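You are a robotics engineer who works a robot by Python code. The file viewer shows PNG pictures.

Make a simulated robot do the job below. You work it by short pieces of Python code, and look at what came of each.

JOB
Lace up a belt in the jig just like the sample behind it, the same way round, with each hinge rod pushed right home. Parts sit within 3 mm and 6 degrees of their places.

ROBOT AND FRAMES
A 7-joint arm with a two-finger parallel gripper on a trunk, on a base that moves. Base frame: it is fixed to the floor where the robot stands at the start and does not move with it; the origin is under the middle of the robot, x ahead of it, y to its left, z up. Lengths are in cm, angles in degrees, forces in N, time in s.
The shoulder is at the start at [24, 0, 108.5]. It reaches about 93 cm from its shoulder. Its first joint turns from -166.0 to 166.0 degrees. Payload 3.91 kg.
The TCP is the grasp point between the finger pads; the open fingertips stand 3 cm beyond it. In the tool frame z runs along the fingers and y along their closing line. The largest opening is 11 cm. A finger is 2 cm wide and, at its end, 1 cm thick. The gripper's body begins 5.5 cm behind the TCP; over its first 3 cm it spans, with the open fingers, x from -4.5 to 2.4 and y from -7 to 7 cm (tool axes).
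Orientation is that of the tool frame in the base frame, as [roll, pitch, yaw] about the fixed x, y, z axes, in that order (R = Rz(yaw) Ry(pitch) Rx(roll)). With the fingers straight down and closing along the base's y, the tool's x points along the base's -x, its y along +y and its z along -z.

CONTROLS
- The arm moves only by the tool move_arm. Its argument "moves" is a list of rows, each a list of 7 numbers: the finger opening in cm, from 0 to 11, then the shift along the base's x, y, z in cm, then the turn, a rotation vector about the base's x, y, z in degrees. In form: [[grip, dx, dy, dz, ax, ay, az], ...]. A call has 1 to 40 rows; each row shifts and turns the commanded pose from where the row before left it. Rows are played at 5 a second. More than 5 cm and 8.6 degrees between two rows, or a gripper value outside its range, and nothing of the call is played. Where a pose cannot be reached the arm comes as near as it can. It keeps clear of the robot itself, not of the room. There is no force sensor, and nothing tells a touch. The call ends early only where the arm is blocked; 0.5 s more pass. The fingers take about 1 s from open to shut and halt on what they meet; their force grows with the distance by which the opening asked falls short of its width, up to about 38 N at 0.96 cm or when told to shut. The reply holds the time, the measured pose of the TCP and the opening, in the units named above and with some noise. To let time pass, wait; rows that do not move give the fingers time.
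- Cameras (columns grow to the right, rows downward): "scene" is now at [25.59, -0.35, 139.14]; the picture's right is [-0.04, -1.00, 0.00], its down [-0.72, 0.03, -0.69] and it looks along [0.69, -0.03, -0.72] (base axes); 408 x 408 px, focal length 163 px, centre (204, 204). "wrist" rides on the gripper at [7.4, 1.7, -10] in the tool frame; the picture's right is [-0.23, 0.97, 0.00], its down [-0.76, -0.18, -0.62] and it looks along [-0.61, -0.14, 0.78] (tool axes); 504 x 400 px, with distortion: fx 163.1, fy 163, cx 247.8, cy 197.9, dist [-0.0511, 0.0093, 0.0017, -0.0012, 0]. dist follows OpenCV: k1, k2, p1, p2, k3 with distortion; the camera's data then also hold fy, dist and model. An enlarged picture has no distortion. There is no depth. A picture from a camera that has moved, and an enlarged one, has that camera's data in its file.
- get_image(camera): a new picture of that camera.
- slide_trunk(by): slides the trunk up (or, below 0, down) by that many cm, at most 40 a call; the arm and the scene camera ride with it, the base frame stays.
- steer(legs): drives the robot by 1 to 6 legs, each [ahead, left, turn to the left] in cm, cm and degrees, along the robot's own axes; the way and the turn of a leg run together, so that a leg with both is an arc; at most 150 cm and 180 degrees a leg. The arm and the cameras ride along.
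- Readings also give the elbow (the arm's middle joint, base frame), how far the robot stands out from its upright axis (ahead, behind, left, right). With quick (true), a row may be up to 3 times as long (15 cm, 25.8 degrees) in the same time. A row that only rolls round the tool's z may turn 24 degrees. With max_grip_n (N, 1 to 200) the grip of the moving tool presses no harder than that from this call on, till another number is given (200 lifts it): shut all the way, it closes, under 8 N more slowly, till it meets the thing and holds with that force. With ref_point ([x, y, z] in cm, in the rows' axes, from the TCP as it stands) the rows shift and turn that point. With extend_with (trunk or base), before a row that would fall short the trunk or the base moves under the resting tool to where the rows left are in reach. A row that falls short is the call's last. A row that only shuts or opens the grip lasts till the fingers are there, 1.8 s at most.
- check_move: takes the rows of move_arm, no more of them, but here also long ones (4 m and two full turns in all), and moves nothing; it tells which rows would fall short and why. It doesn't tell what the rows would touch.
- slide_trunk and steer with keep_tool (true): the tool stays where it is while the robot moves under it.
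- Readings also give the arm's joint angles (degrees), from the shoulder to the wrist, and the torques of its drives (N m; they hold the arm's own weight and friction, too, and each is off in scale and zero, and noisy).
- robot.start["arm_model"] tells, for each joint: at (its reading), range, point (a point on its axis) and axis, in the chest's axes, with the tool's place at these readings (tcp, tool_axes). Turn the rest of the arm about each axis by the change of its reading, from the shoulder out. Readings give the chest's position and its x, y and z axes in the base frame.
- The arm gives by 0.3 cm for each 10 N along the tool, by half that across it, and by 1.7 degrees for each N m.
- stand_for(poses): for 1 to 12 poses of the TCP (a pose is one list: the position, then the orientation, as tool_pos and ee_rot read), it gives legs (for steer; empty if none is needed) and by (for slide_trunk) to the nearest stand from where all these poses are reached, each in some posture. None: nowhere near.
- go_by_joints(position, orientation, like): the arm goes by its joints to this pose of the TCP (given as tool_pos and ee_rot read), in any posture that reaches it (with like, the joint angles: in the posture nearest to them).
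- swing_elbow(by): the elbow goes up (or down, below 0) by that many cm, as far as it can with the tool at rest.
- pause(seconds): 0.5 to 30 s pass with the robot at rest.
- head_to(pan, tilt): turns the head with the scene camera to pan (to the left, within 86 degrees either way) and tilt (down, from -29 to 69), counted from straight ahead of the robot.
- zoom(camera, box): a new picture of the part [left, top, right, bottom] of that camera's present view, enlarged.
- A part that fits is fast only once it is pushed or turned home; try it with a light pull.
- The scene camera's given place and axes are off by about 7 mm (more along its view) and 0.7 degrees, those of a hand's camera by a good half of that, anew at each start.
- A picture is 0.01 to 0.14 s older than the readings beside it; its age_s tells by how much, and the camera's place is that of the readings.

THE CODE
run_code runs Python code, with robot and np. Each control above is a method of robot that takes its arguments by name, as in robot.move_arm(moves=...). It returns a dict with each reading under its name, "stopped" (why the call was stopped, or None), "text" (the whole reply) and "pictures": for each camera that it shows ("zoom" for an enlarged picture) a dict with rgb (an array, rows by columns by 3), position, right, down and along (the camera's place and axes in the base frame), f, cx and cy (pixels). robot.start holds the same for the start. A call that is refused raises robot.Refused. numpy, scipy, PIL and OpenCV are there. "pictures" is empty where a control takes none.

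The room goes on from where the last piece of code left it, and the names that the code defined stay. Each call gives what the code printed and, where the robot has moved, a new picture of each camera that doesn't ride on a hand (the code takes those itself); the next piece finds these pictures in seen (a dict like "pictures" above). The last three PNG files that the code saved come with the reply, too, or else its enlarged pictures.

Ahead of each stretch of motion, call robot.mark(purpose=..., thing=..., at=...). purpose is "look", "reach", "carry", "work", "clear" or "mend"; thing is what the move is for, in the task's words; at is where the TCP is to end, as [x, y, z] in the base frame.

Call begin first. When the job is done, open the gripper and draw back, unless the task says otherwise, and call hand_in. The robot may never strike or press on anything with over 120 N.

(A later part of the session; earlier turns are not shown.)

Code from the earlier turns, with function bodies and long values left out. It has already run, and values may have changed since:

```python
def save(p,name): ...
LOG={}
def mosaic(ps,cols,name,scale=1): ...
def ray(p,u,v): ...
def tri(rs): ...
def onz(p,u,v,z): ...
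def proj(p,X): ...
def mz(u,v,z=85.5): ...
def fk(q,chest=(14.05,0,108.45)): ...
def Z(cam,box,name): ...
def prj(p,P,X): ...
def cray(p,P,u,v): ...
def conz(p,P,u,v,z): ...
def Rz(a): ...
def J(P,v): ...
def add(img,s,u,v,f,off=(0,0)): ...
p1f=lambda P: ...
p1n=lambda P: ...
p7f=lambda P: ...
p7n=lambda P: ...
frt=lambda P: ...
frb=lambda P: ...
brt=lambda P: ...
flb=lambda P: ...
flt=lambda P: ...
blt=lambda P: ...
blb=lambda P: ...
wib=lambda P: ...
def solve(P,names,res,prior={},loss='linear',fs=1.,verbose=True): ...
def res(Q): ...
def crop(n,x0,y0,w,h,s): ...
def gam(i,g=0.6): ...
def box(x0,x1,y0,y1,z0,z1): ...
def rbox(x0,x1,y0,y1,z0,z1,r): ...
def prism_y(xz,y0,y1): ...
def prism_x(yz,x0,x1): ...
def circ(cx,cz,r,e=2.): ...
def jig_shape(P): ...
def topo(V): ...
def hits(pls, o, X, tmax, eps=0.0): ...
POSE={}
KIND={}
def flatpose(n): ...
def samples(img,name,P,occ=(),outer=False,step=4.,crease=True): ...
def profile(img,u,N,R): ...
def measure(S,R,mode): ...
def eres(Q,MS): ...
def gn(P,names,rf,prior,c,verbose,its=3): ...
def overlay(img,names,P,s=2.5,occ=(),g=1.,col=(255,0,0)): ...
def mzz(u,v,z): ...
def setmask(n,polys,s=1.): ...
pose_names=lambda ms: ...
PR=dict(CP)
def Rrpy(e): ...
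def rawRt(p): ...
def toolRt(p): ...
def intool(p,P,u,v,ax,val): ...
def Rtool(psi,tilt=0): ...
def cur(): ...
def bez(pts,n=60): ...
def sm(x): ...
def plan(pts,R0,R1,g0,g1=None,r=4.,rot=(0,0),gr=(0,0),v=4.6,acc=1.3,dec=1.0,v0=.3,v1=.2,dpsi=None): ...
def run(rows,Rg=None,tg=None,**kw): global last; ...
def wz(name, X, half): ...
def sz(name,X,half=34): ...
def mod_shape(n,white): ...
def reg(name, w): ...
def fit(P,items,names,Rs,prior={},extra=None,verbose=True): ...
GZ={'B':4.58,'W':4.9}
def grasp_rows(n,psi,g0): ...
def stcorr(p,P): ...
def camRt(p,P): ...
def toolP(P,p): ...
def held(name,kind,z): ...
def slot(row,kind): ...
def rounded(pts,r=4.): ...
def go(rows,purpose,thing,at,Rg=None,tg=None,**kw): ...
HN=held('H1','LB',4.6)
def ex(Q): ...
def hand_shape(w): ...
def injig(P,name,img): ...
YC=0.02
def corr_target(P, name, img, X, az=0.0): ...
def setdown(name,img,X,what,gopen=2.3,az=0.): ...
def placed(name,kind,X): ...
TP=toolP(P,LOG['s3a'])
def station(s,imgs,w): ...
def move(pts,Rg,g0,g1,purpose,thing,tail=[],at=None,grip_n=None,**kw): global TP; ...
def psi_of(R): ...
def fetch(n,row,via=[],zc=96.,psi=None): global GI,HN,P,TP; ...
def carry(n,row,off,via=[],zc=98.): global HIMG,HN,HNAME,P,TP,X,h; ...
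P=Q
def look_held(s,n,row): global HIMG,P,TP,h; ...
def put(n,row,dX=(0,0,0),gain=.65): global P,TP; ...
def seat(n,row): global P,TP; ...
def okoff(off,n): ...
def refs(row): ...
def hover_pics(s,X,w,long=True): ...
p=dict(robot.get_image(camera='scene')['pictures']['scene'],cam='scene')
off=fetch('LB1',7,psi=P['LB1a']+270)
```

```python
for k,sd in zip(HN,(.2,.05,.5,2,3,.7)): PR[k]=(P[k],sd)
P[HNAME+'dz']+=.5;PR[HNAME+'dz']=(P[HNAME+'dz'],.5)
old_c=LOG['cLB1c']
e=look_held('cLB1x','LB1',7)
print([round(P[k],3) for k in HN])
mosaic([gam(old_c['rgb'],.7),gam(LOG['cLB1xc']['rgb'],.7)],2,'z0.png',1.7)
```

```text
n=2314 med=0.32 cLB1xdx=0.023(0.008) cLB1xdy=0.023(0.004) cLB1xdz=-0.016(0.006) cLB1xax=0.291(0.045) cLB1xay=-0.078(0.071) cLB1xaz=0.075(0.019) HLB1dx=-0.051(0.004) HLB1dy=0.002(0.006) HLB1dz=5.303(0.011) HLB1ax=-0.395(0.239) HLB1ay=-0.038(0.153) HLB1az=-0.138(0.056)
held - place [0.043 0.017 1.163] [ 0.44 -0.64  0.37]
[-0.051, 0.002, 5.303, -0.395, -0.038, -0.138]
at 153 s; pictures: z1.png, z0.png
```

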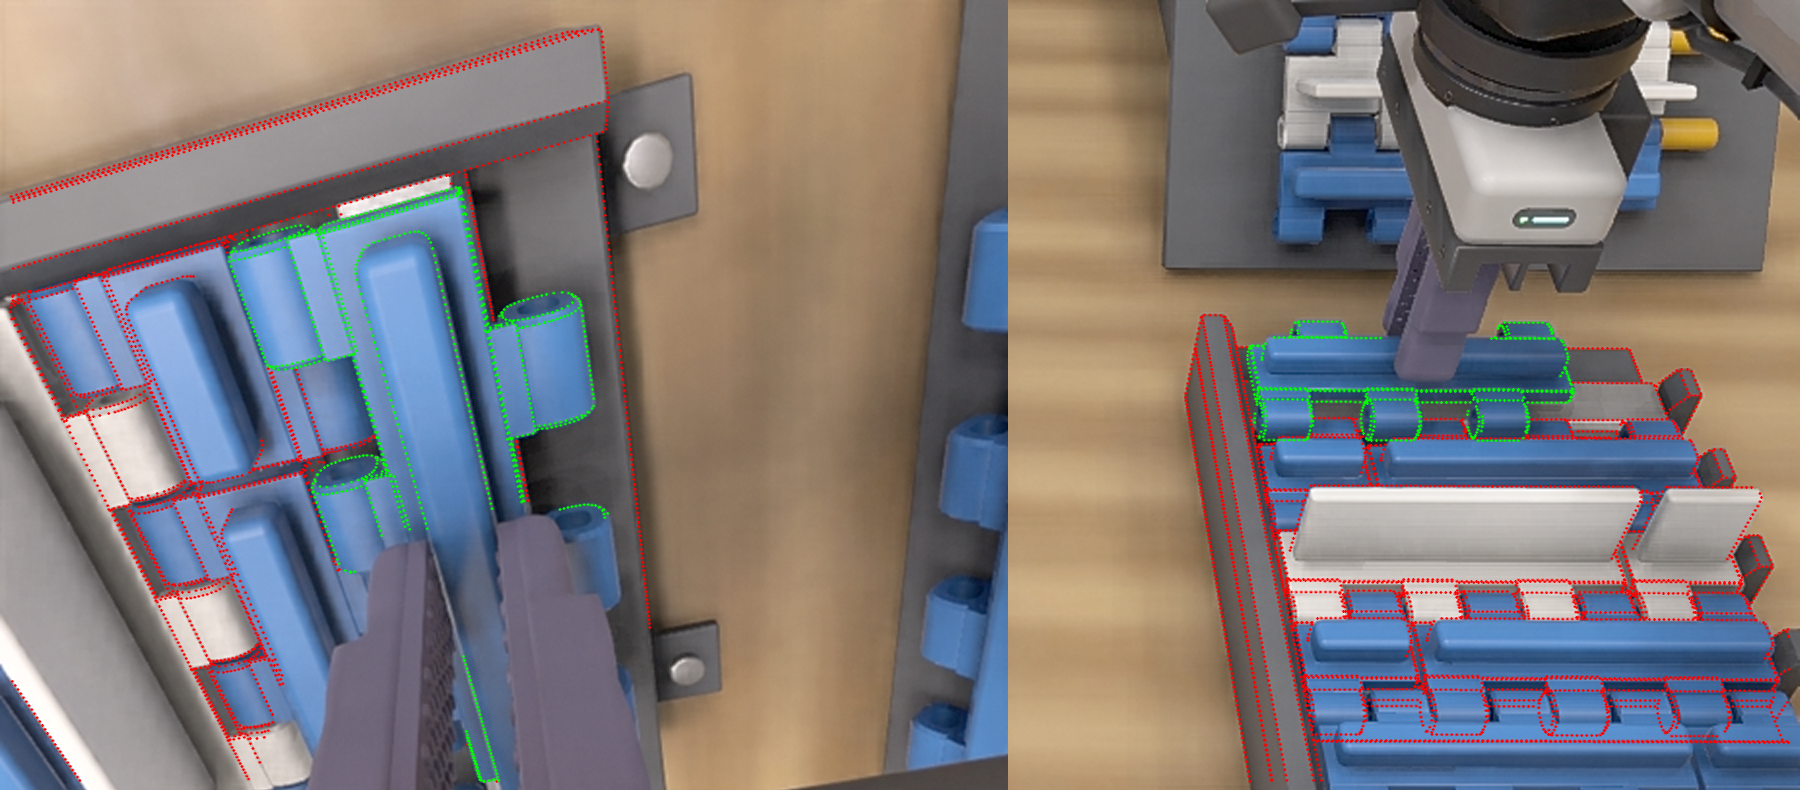

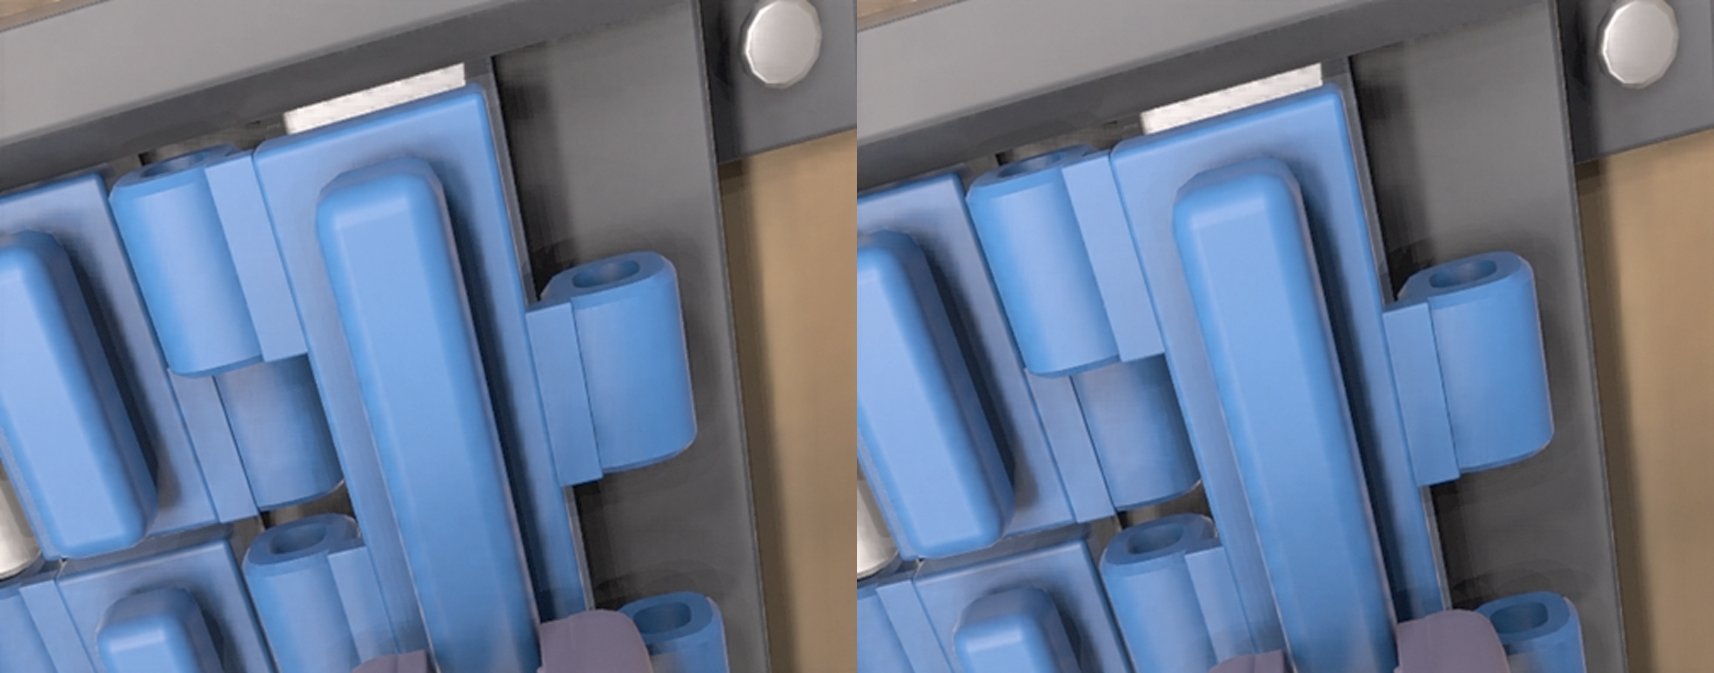

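```python
put('LB1',7,dX=(0,.04,0),gain=.75)
```

```text
6 rows; stopped: None | tcp [88.19 -0.33 90.33] read [88.18, -0.3, 90.25] [-180.0, 0.1, 87.4] grip 2.29 q [72.3, 88.7, -85.8, 92.3, -91.2, 94.4, -67.4] elbow [53.51, -9.66, 108.1] tq [-0.01, 15.75, 8.62, 0.98, -0.05, -0.06, -0.14]
   err [-0.049 -0.038  0.001] [-0.41  0.04 -0.11]
n=2987 med=0.43 dLB1dx=0.002(0.008) dLB1dy=0.089(0.004) dLB1dz=-0.025(0.006) dLB1ax=0.380(0.052) dLB1ay=-0.101(0.077) dLB1az=0.074(0.022) r7Ldx=11.985(0.004) r7Ldy=2.109(0.004) r7Ldz=0.048(0.009) r7Lax=0.242(0.115) r7Lay=-0.546(0.123) r7Laz=0.114(0.038)
placed - place [-0.015  0.089  0.048] [ 0.24 -0.55  0.11]
flat fit [-0.023  0.087  0.088] 0.11
at 155 s; pictures: scene, z2.png
```

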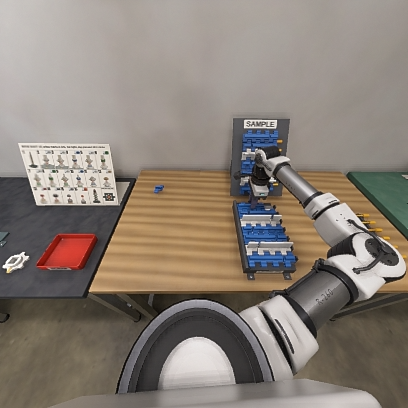

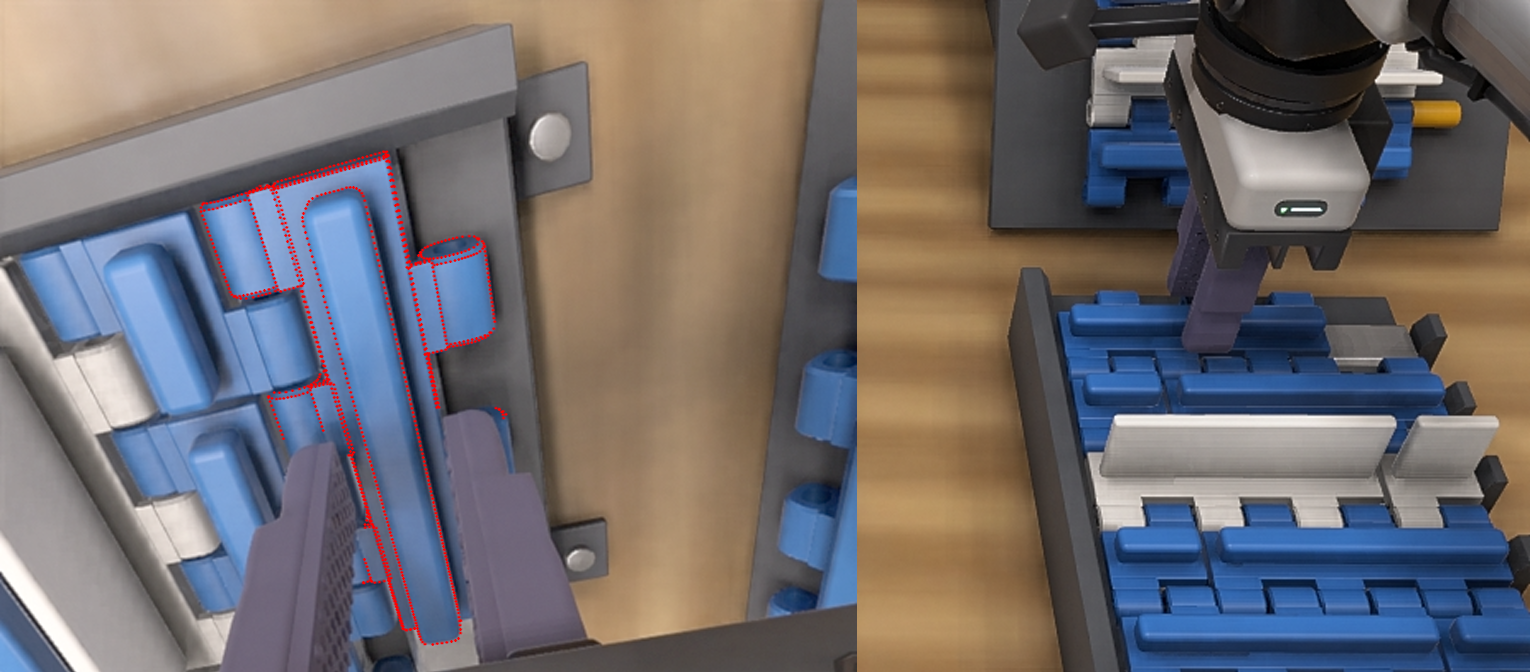

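```python
GZ['B']=4.52
off=fetch('SB1',7,via=[[91.5,12,96]]);okoff(off,'SB1')
e=carry('SB1',7,off,via=[[91,10,97]],zc=97)
```

```text
18 rows; stopped: None | tcp [105.27  42.84  86.59] read [105.46, 42.95, 86.61] [-179.8, 0.4, 84.1] grip 2.79 q [6.3, 88.5, -90.4, 44.5, -90.9, 89.2, -46.0] elbow [75.19, 23.63, 108.08] tq [-0.13, 21.74, 5.72, 1.06, -0.08, -0.01, -0.11]
   err [-0.091 -0.062  0.037] [-0.55  0.24 -0.11]
n=188 med=0.23 fSB1dx=0.161(0.008) fSB1dy=0.094(0.009) fSB1dz=0.012(0.016) fSB1ax=0.231(0.094) fSB1ay=-0.074(0.094) fSB1az=0.061(0.077)
module in tool [-0.01 -0.06  4.57] yaw off -0.05
1 rows; stopped: None | tcp [105.27  42.85  86.6 ] read [105.46, 42.95, 86.61] [-179.8, 0.4, 84.1] grip 1.08 q [6.3, 88.5, -90.4, 44.5, -90.9, 89.2, -46.0] elbow [75.19, 23.63, 108.08] tq [-0.29, 21.58, 5.58, 0.81, -0.05, -0.03, -0.15]
n=103 med=0.13 HSB1dx=-0.022(0.013) HSB1dy=0.002(0.010) HSB1dz=4.588(0.019) HSB1ax=-0.495(0.430) HSB1ay=0.413(0.451) HSB1az=-0.106(0.219)
21 rows; stopped: None | tcp [87.91 -8.49 91.37] read [88.0, -8.46, 91.26] [-179.8, 0.1, 87.4] grip 0.01 q [74.6, 89.5, -85.2, 82.4, -91.3, 94.9, -79.5] elbow [52.09, -9.81, 109.0] tq [-0.19, 17.4, 8.09, 0.75, -0.07, -0.07, -0.15]
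   err [ 0.03  -0.168 -0.038] [-0.18  0.19 -0.2 ]
n=2168 med=0.42 cSB1dx=-0.014(0.005) cSB1dy=0.062(0.005) cSB1dz=-0.105(0.005) cSB1ax=0.059(0.057) cSB1ay=0.028(0.043) cSB1az=0.003(0.019) HSB1dx=-0.022(0.020) HSB1dy=0.002(0.020) HSB1dz=4.588(0.020) HSB1ax=-0.495(0.300) HSB1ay=0.413(0.300) HSB1az=-0.106(0.200)
held - place [ 0.004 -0.116  1.708] [ 0.29 -0.28 -0.09]
at 165 s; pictures: scene, z0.png, z1.png
```

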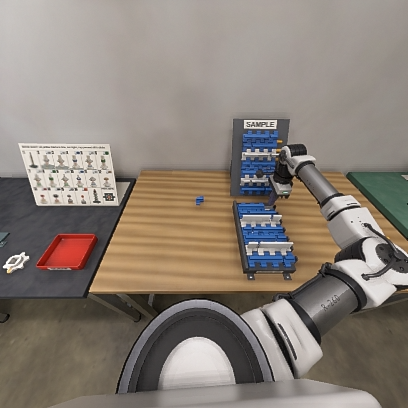

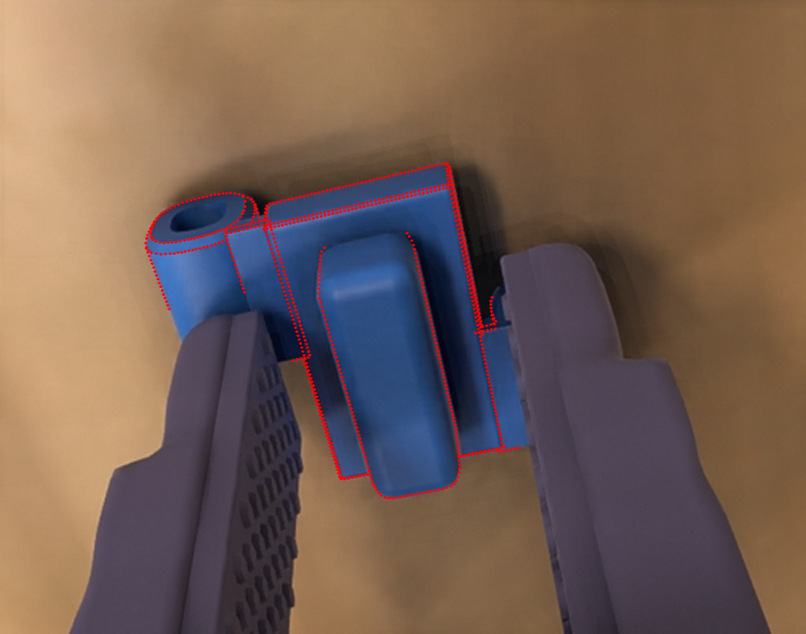

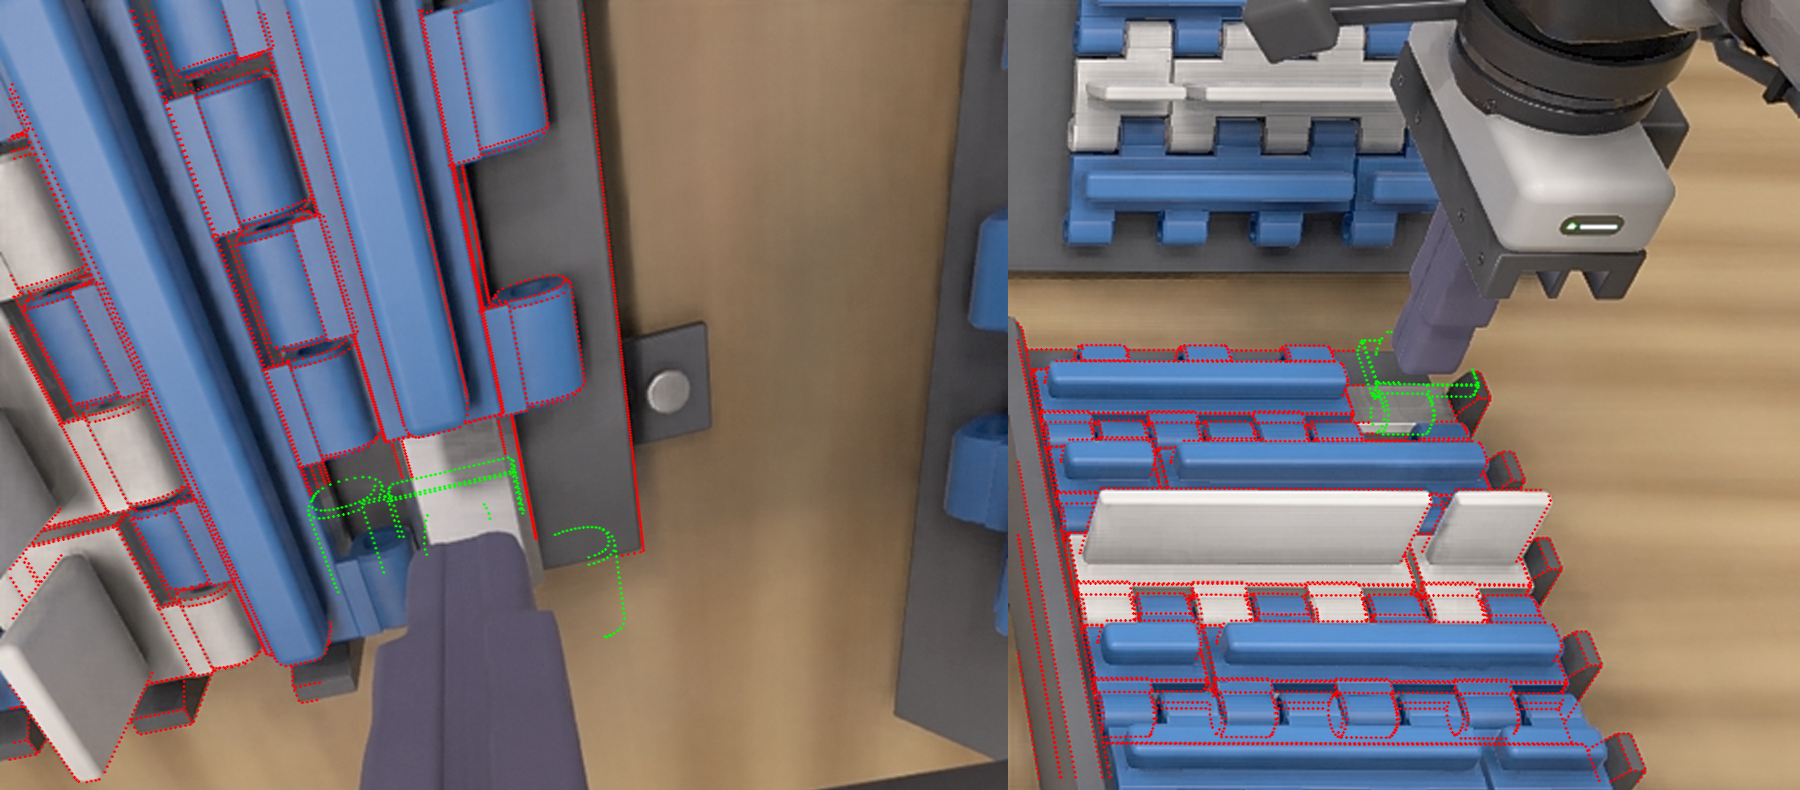

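```python
print(last['text'])
p=dict(robot.get_image(camera='scene')['pictures']['scene'],cam='scene');c=conz(p,P,199.5,200,83);print(c)
sz('k3',c);mosaic([crop('k3',140,140,130,130,7)],1,'z0.png')
mosaic([gam(LOG[k]['rgb'],.7) for k in ('cSB1g','cSB5g','cLB1g','cLB2g')],2,'z1.png',1.5)
```

```text
clock: 164.9
tool_pos: [88.0, -8.46, 91.26]
ee_rot: [-179.8, 0.1, 87.4]
gripper_width: 0.01
joint angles: [74.6, 89.5, -85.2, 82.4, -91.3, 94.9, -79.5]
joint torques: [-0.19, 17.4, 8.09, 0.75, -0.07, -0.07, -0.15]
elbow: [52.09, -9.81, 109.0]
joints allow a turn about the tool's z of: [250.0, -90.0]
trunk travel left (down, up): [-60.5, 7.8]
robot x, y, heading: [14.79, 23.78, -0.0]
stands out: [78.7, 34.0, 34.0, 40.4]
chest position: [28.89, 24.04, 108.92]
chest axes: [[1.0, 0.0014, 0.0], [-0.0014, 1.0, 0.0], [0.0, 0.0, 1.0]]
head pan, tilt: [-2.3, 46.2]
[96.52116194 22.21898063 83.        ]
at 165 s; pictures: z0.png, z1.png
```

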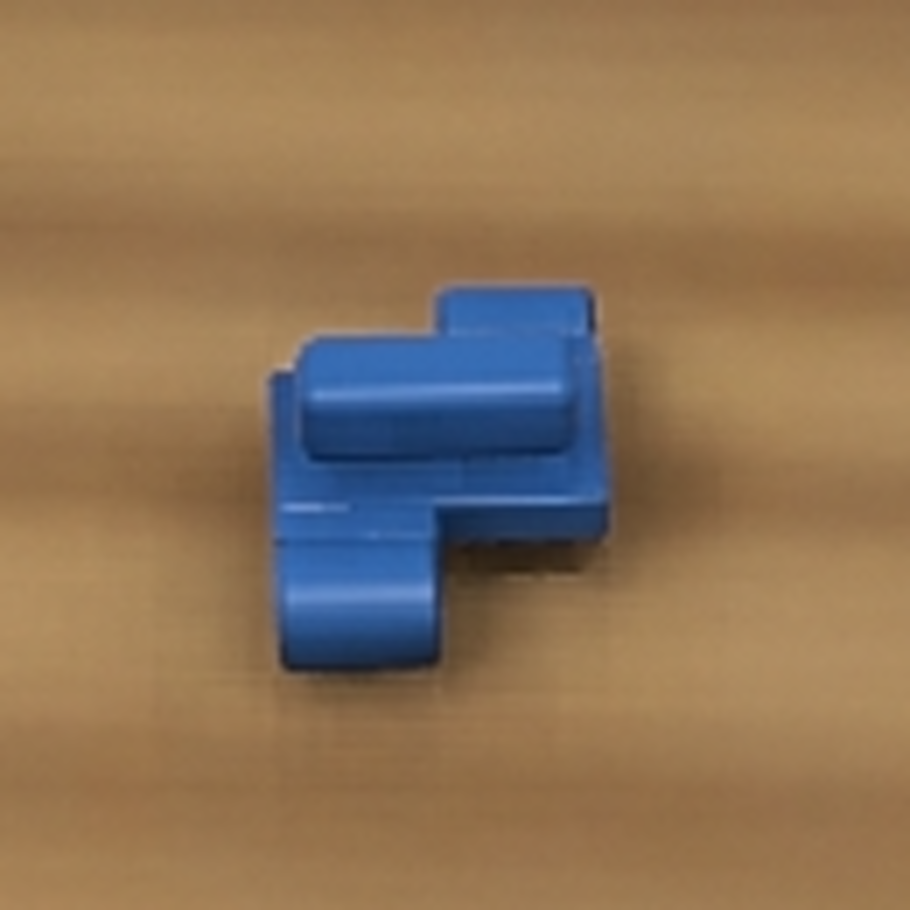

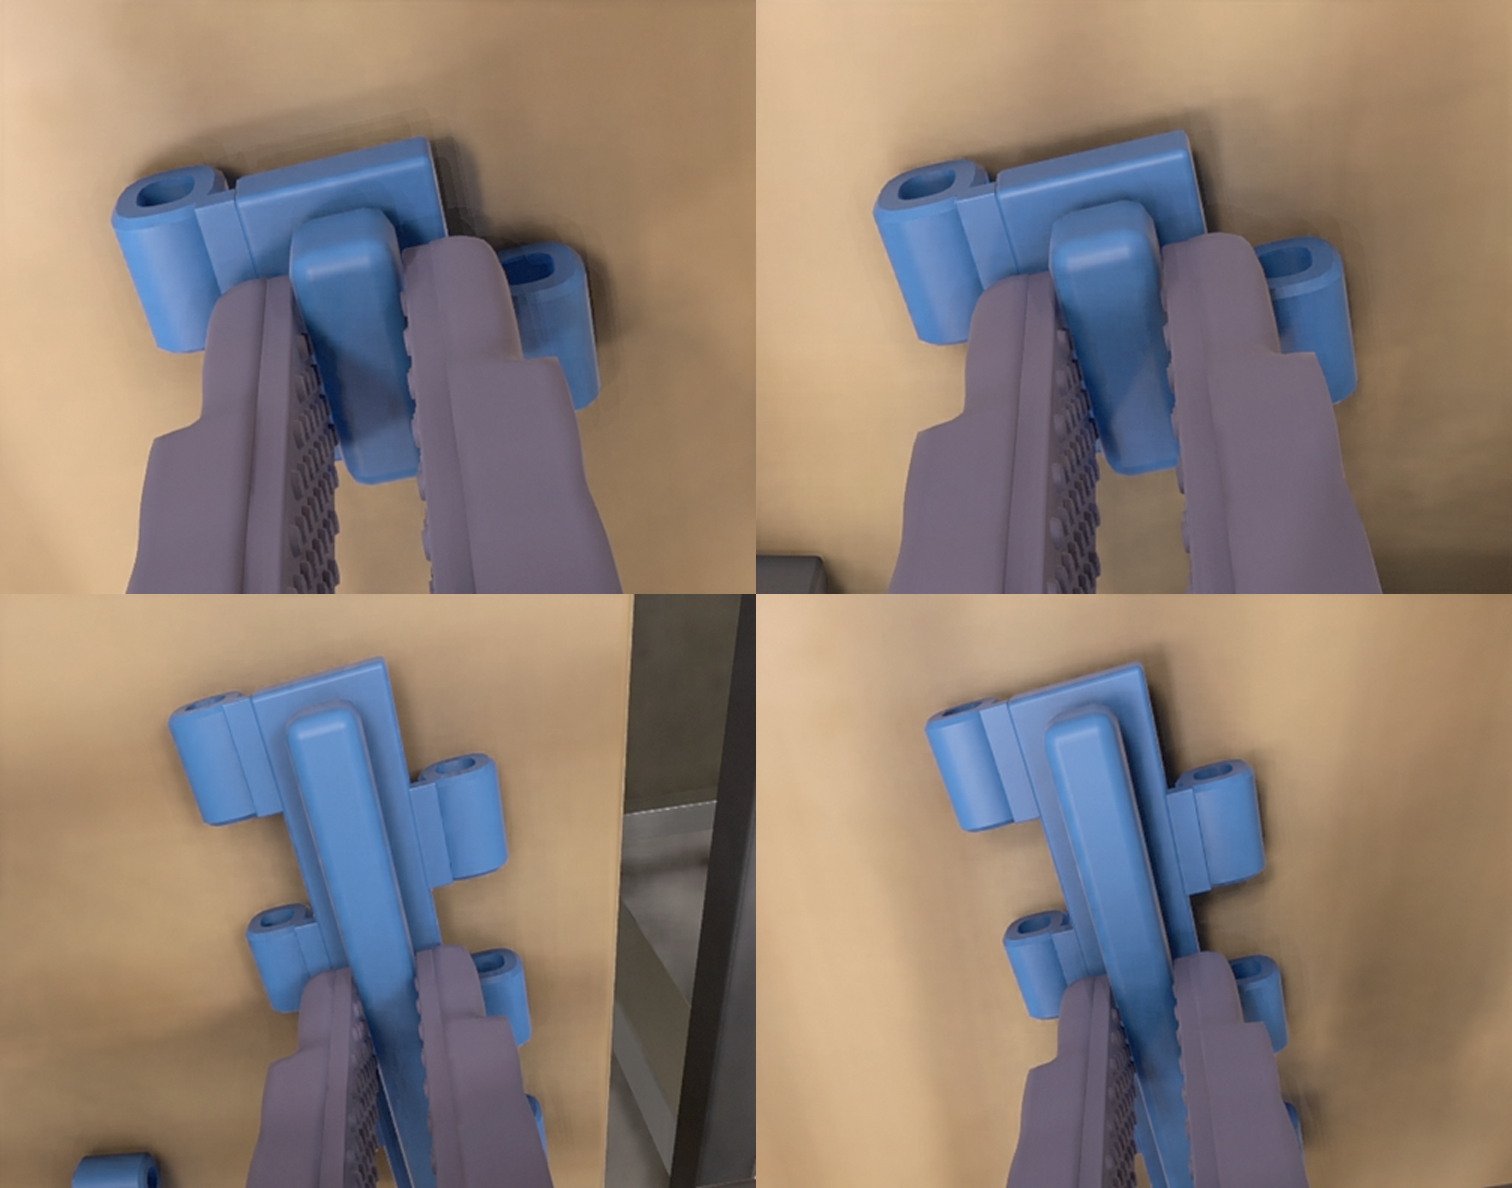

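```python
KIND['SB6']='SB';POSE['SB6']=flatpose('SB6');c=conz(LOG['k3'],P,140+438/7,140+362/7,P['tz']+2.56)
P.update(SB6x=c[0],SB6y=c[1],SB6a=0.)
P,_=fit(P,[('k3','SB6','blue',[])],pose_names(['SB6']),[6,3,2,2])
LOOSE=['SB6'];n='SB6';GZ['B']=4.46
t=TP[1];tg=np.array([P[n+'x'],P[n+'y'],P['tz']+GZ['B']]);psi=P[n+'a']+90
move([[t[0],t[1],95],[91,10,95],[tg[0],tg[1],93.5],tg],Rtool(psi),0,2.8,'mend','short blue module that slipped out',r=[(2.5,6),8,(8,4)],rot=(4,5),gr=(4,8),dec=.6,v1=.1)
s='f'+n;c=np.array([P[n+'x'],P[n+'y'],P['tz']+1])
wz(s+'a',c,5);h,SN=station(s,[s+'a'],last['gripper_width'])
P,_=fit(P,[(s+'a',n,'blue',[h])],SN,[6,4,2,2],PR);TP=toolP(P,LOG[s+'a'])
off=(c-[0,0,1]-TP[1])@TP[0];print('module in tool',off.round(2),'yaw off',round((psi_of(TP[0])-psi+180)%360-180,2))
mosaic([overlay(s+'a',[n],P,1.6,occ=[h])],1,'z0.png')
```

```text
n=53 med=0.13 SB6x=96.354(0.024) SB6y=22.087(0.017) SB6a=0.303(0.522)
14 rows; stopped: None | tcp [96.36 22.03 86.48] read [96.33, 22.14, 86.56] [179.9, 0.2, 90.6] grip 2.74 q [45.0, 85.6, -88.9, 86.0, -94.5, 90.8, -49.4] elbow [66.93, 1.19, 106.78] tq [0.22, 16.57, 7.98, 1.46, -0.15, -0.07, -0.13]
   err [ 0.007 -0.061 -0.008] [-0.13 -0.09  0.04]
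n=149 med=0.27 fSB6dx=-0.056(0.007) fSB6dy=0.103(0.010) fSB6dz=0.116(0.016) fSB6ax=0.089(0.095) fSB6ay=0.049(0.094) fSB6az=-0.075(0.077)
module in tool [-0.04  0.05  4.57] yaw off -0.03
at 168 s; pictures: scene, z0.png
```

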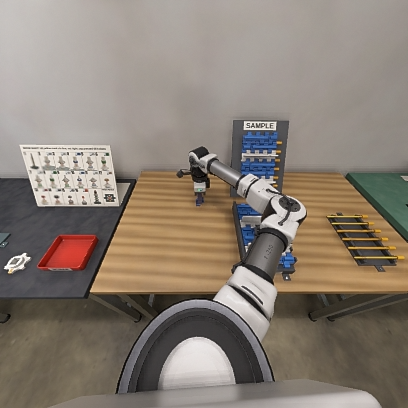

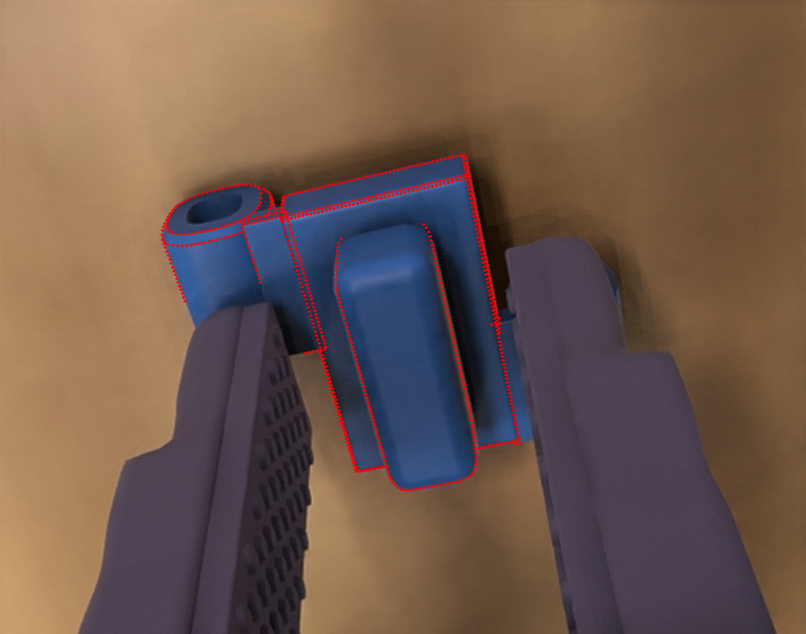

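```python
t=TP[1]-[0,0,.11]
go([[2.8,0,0,-.11,0,0,0],[0,0,0,0,0,0,0]],'mend','short blue module that slipped out',t,max_grip_n=200);TP=(TP[0],t)
def inhand(s,HNAME,kind,z,sd=.3):
    global P
    t=TP[1];wz(s,t-[0,0,3.5],4.5);h,_=station(s,[s],last['gripper_width'])
    HN=held(HNAME,kind,z);PR[HNAME+'dz']=(z,sd);PR[HNAME+'ay']=(0,.3);PR[HNAME+'ax']=(0,.3)
    P,_=fit(P,[(s,HNAME,'blue',[h])],HN,[6,3,2],PR);return HN,h
HNAME='HSB6';HN,h=inhand('g6a',HNAME,'SB',4.46)
move([t+[0,0,4.]],TP[0],0,0,'mend','short blue module that slipped out',v=1.5,acc=.3,dec=.5,v0=.15)
HN,h=inhand('g6b',HNAME,'SB',P[HNAME+'dz'])
mosaic([gam(LOG['g6a']['rgb'],.7),overlay('g6b',[HNAME],P,1,occ=[h],g=.7)],2,'z0.png',1.6)
```

```text
2 rows; stopped: None | tcp [96.3  22.08 86.41] read [96.35, 22.15, 86.46] [179.9, 0.2, 90.6] grip 1.08 q [45.0, 85.6, -89.0, 86.0, -94.5, 90.7, -49.4] elbow [67.06, 0.99, 106.57] tq [-0.09, 16.95, 7.92, 1.14, -0.13, -0.03, -0.13]
n=102 med=0.11 HSB6dx=-0.042(0.011) HSB6dy=-0.012(0.008) HSB6dz=4.456(0.021) HSB6ax=-0.022(0.264) HSB6ay=0.014(0.268) HSB6az=-0.029(0.169)
6 rows; stopped: None | tcp [96.29 22.06 90.45] read [96.34, 22.28, 90.45] [179.9, 0.2, 90.6] grip 1.08 q [44.8, 88.6, -86.4, 86.1, -91.6, 93.5, -49.2] elbow [66.96, 1.1, 109.08] tq [-0.61, 17.08, 8.39, 0.73, 0.01, 0.07, -0.11]
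   err [-0.02  -0.069 -0.038] [-0.15 -0.03  0.28]
n=103 med=0.09 HSB6dx=-0.036(0.011) HSB6dy=-0.010(0.008) HSB6dz=4.441(0.019) HSB6ax=0.089(0.260) HSB6ay=0.082(0.266) HSB6az=-0.008(0.166)
at 171 s; pictures: scene, z0.png
```

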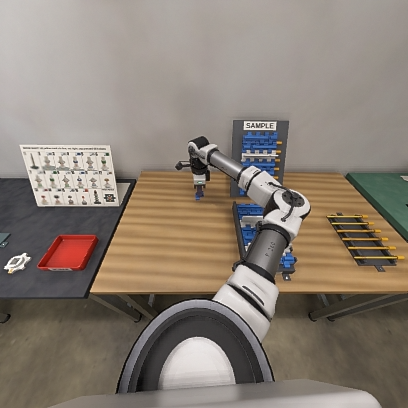

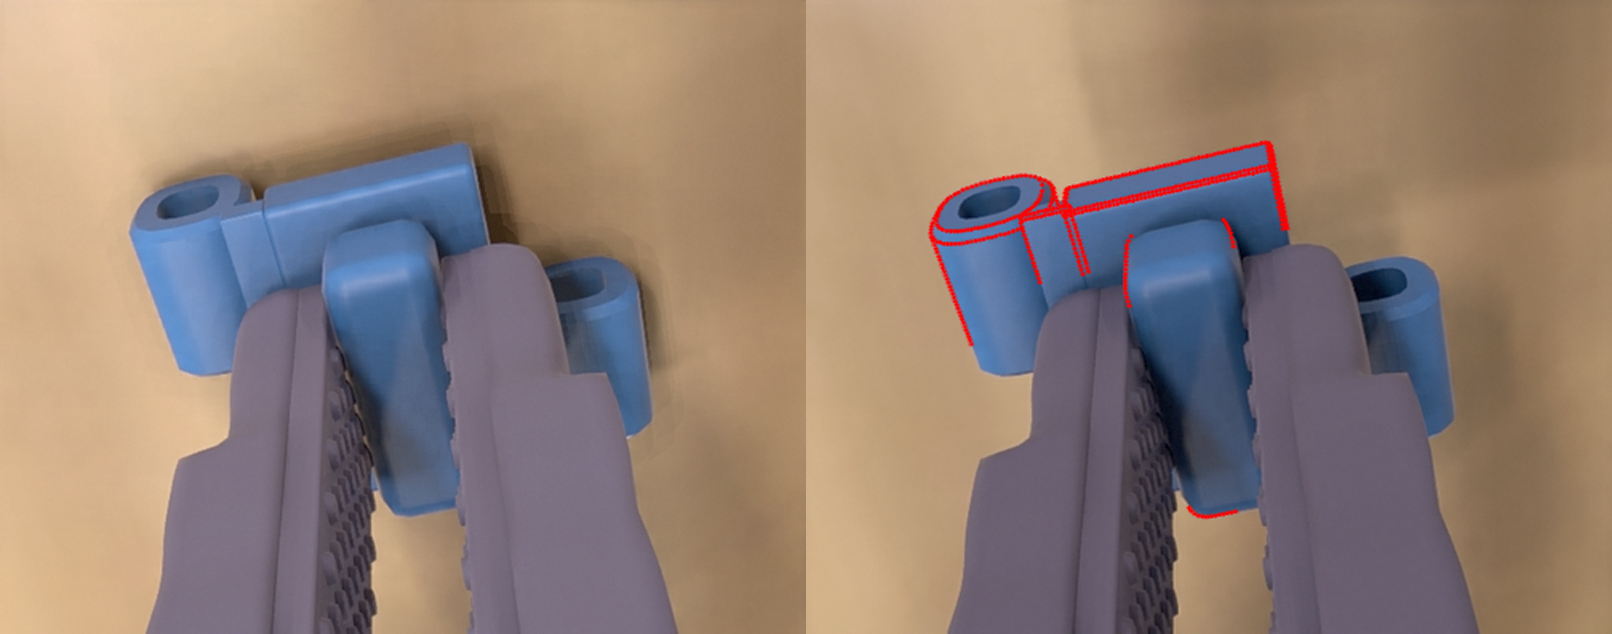

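```python
for k,sd in zip(HN,(.03,.02,.05,.3,.3,.2)): PR[k]=(P[k],sd)
X=slot(7,'SB')+[0,YC,0];Rg=Rtool(P['ja']+90);tg=J(P,X+[0,0.03,1.85])-Rg@[P[k] for k in HN[:3]]
move([[90,11,94.6],[tg[0],tg[1],94.8],tg],Rg,0,0,'carry','short blue module to row 7',at=tg-[0,0,1.85],r=[8,(5,1.8)],rot=(1,4),v=2.6,acc=.5,dec=.35,v1=.1)
e=look_held('cSB6','SB6',7)
```

```text
19 rows; stopped: None | tcp [87.91 -8.22 91.17] read [87.99, -8.31, 91.31] [179.7, 0.2, 87.8] grip 1.08 q [74.8, 88.1, -84.4, 83.0, -92.6, 95.0, -79.7] elbow [51.73, -9.92, 108.6] tq [-0.14, 17.16, 7.78, 1.02, -0.11, -0.05, -0.12]
   err [ 0.015  0.056 -0.085] [-0.07 -0.39  0.41]
n=2143 med=0.33 cSB6dx=0.039(0.005) cSB6dy=-0.007(0.005) cSB6dz=0.085(0.005) cSB6ax=0.055(0.058) cSB6ay=0.068(0.043) cSB6az=-0.049(0.019) HSB6dx=-0.040(0.009) HSB6dy=-0.016(0.006) HSB6dz=4.461(0.016) HSB6ax=0.069(0.238) HSB6ay=0.183(0.259) HSB6az=0.014(0.128)
held - place [0.071 0.078 1.829] [ 0.19 -0.25  0.35]
at 175 s; pictures: scene, z1.png
```

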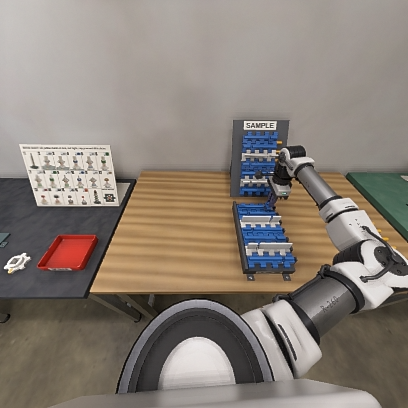

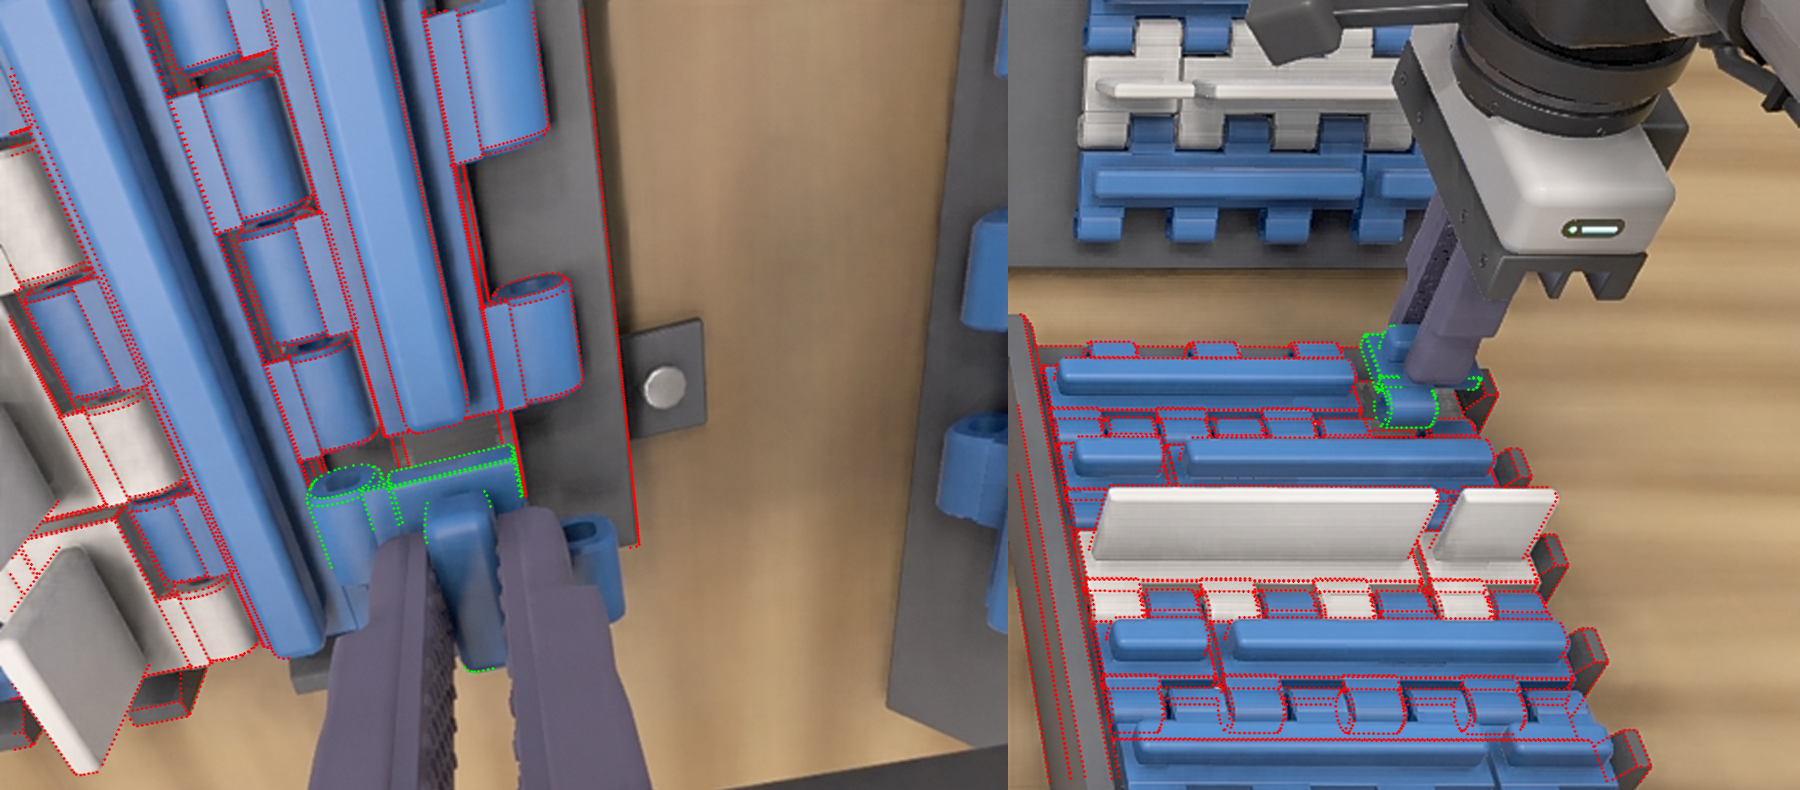

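```python
put('SB6',7,dX=(0,.03,0),gain=.8)
mosaic([crop('A5',200,80,200,70,6),crop('A5',30,80,200,70,6),crop('A5',200,270,200,70,6),crop('A5',100,270,200,70,6)],1,'z0.png')
```

```text
8 rows; stopped: None | tcp [87.86 -8.22 89.38] read [87.87, -8.3, 89.42] [179.9, 0.2, 87.4] grip 2.25 q [74.8, 86.9, -85.7, 83.0, -93.7, 93.9, -79.3] elbow [51.69, -9.9, 107.81] tq [-0.54, 17.21, 8.11, 1.02, -0.06, 0.02, -0.07]
   err [-0.022  0.038 -0.112] [-0.05  0.15 -0.19]
n=2231 med=0.38 dSB6dx=-0.005(0.003) dSB6dy=-0.006(0.004) dSB6dz=0.096(0.004) dSB6ax=0.024(0.053) dSB6ay=-0.005(0.042) dSB6az=-0.000(0.021) r7Sdx=12.002(0.006) r7Sdy=-5.885(0.011) r7Sdz=0.113(0.015) r7Sax=-0.439(0.187) r7Say=-0.477(0.159) r7Saz=0.354(0.090)
placed - place [0.002 0.095 0.113] [-0.44 -0.48  0.35]
flat fit [-0.011  0.095  0.091] 0.08
at 177 s; pictures: scene, z2.png, z0.png
```

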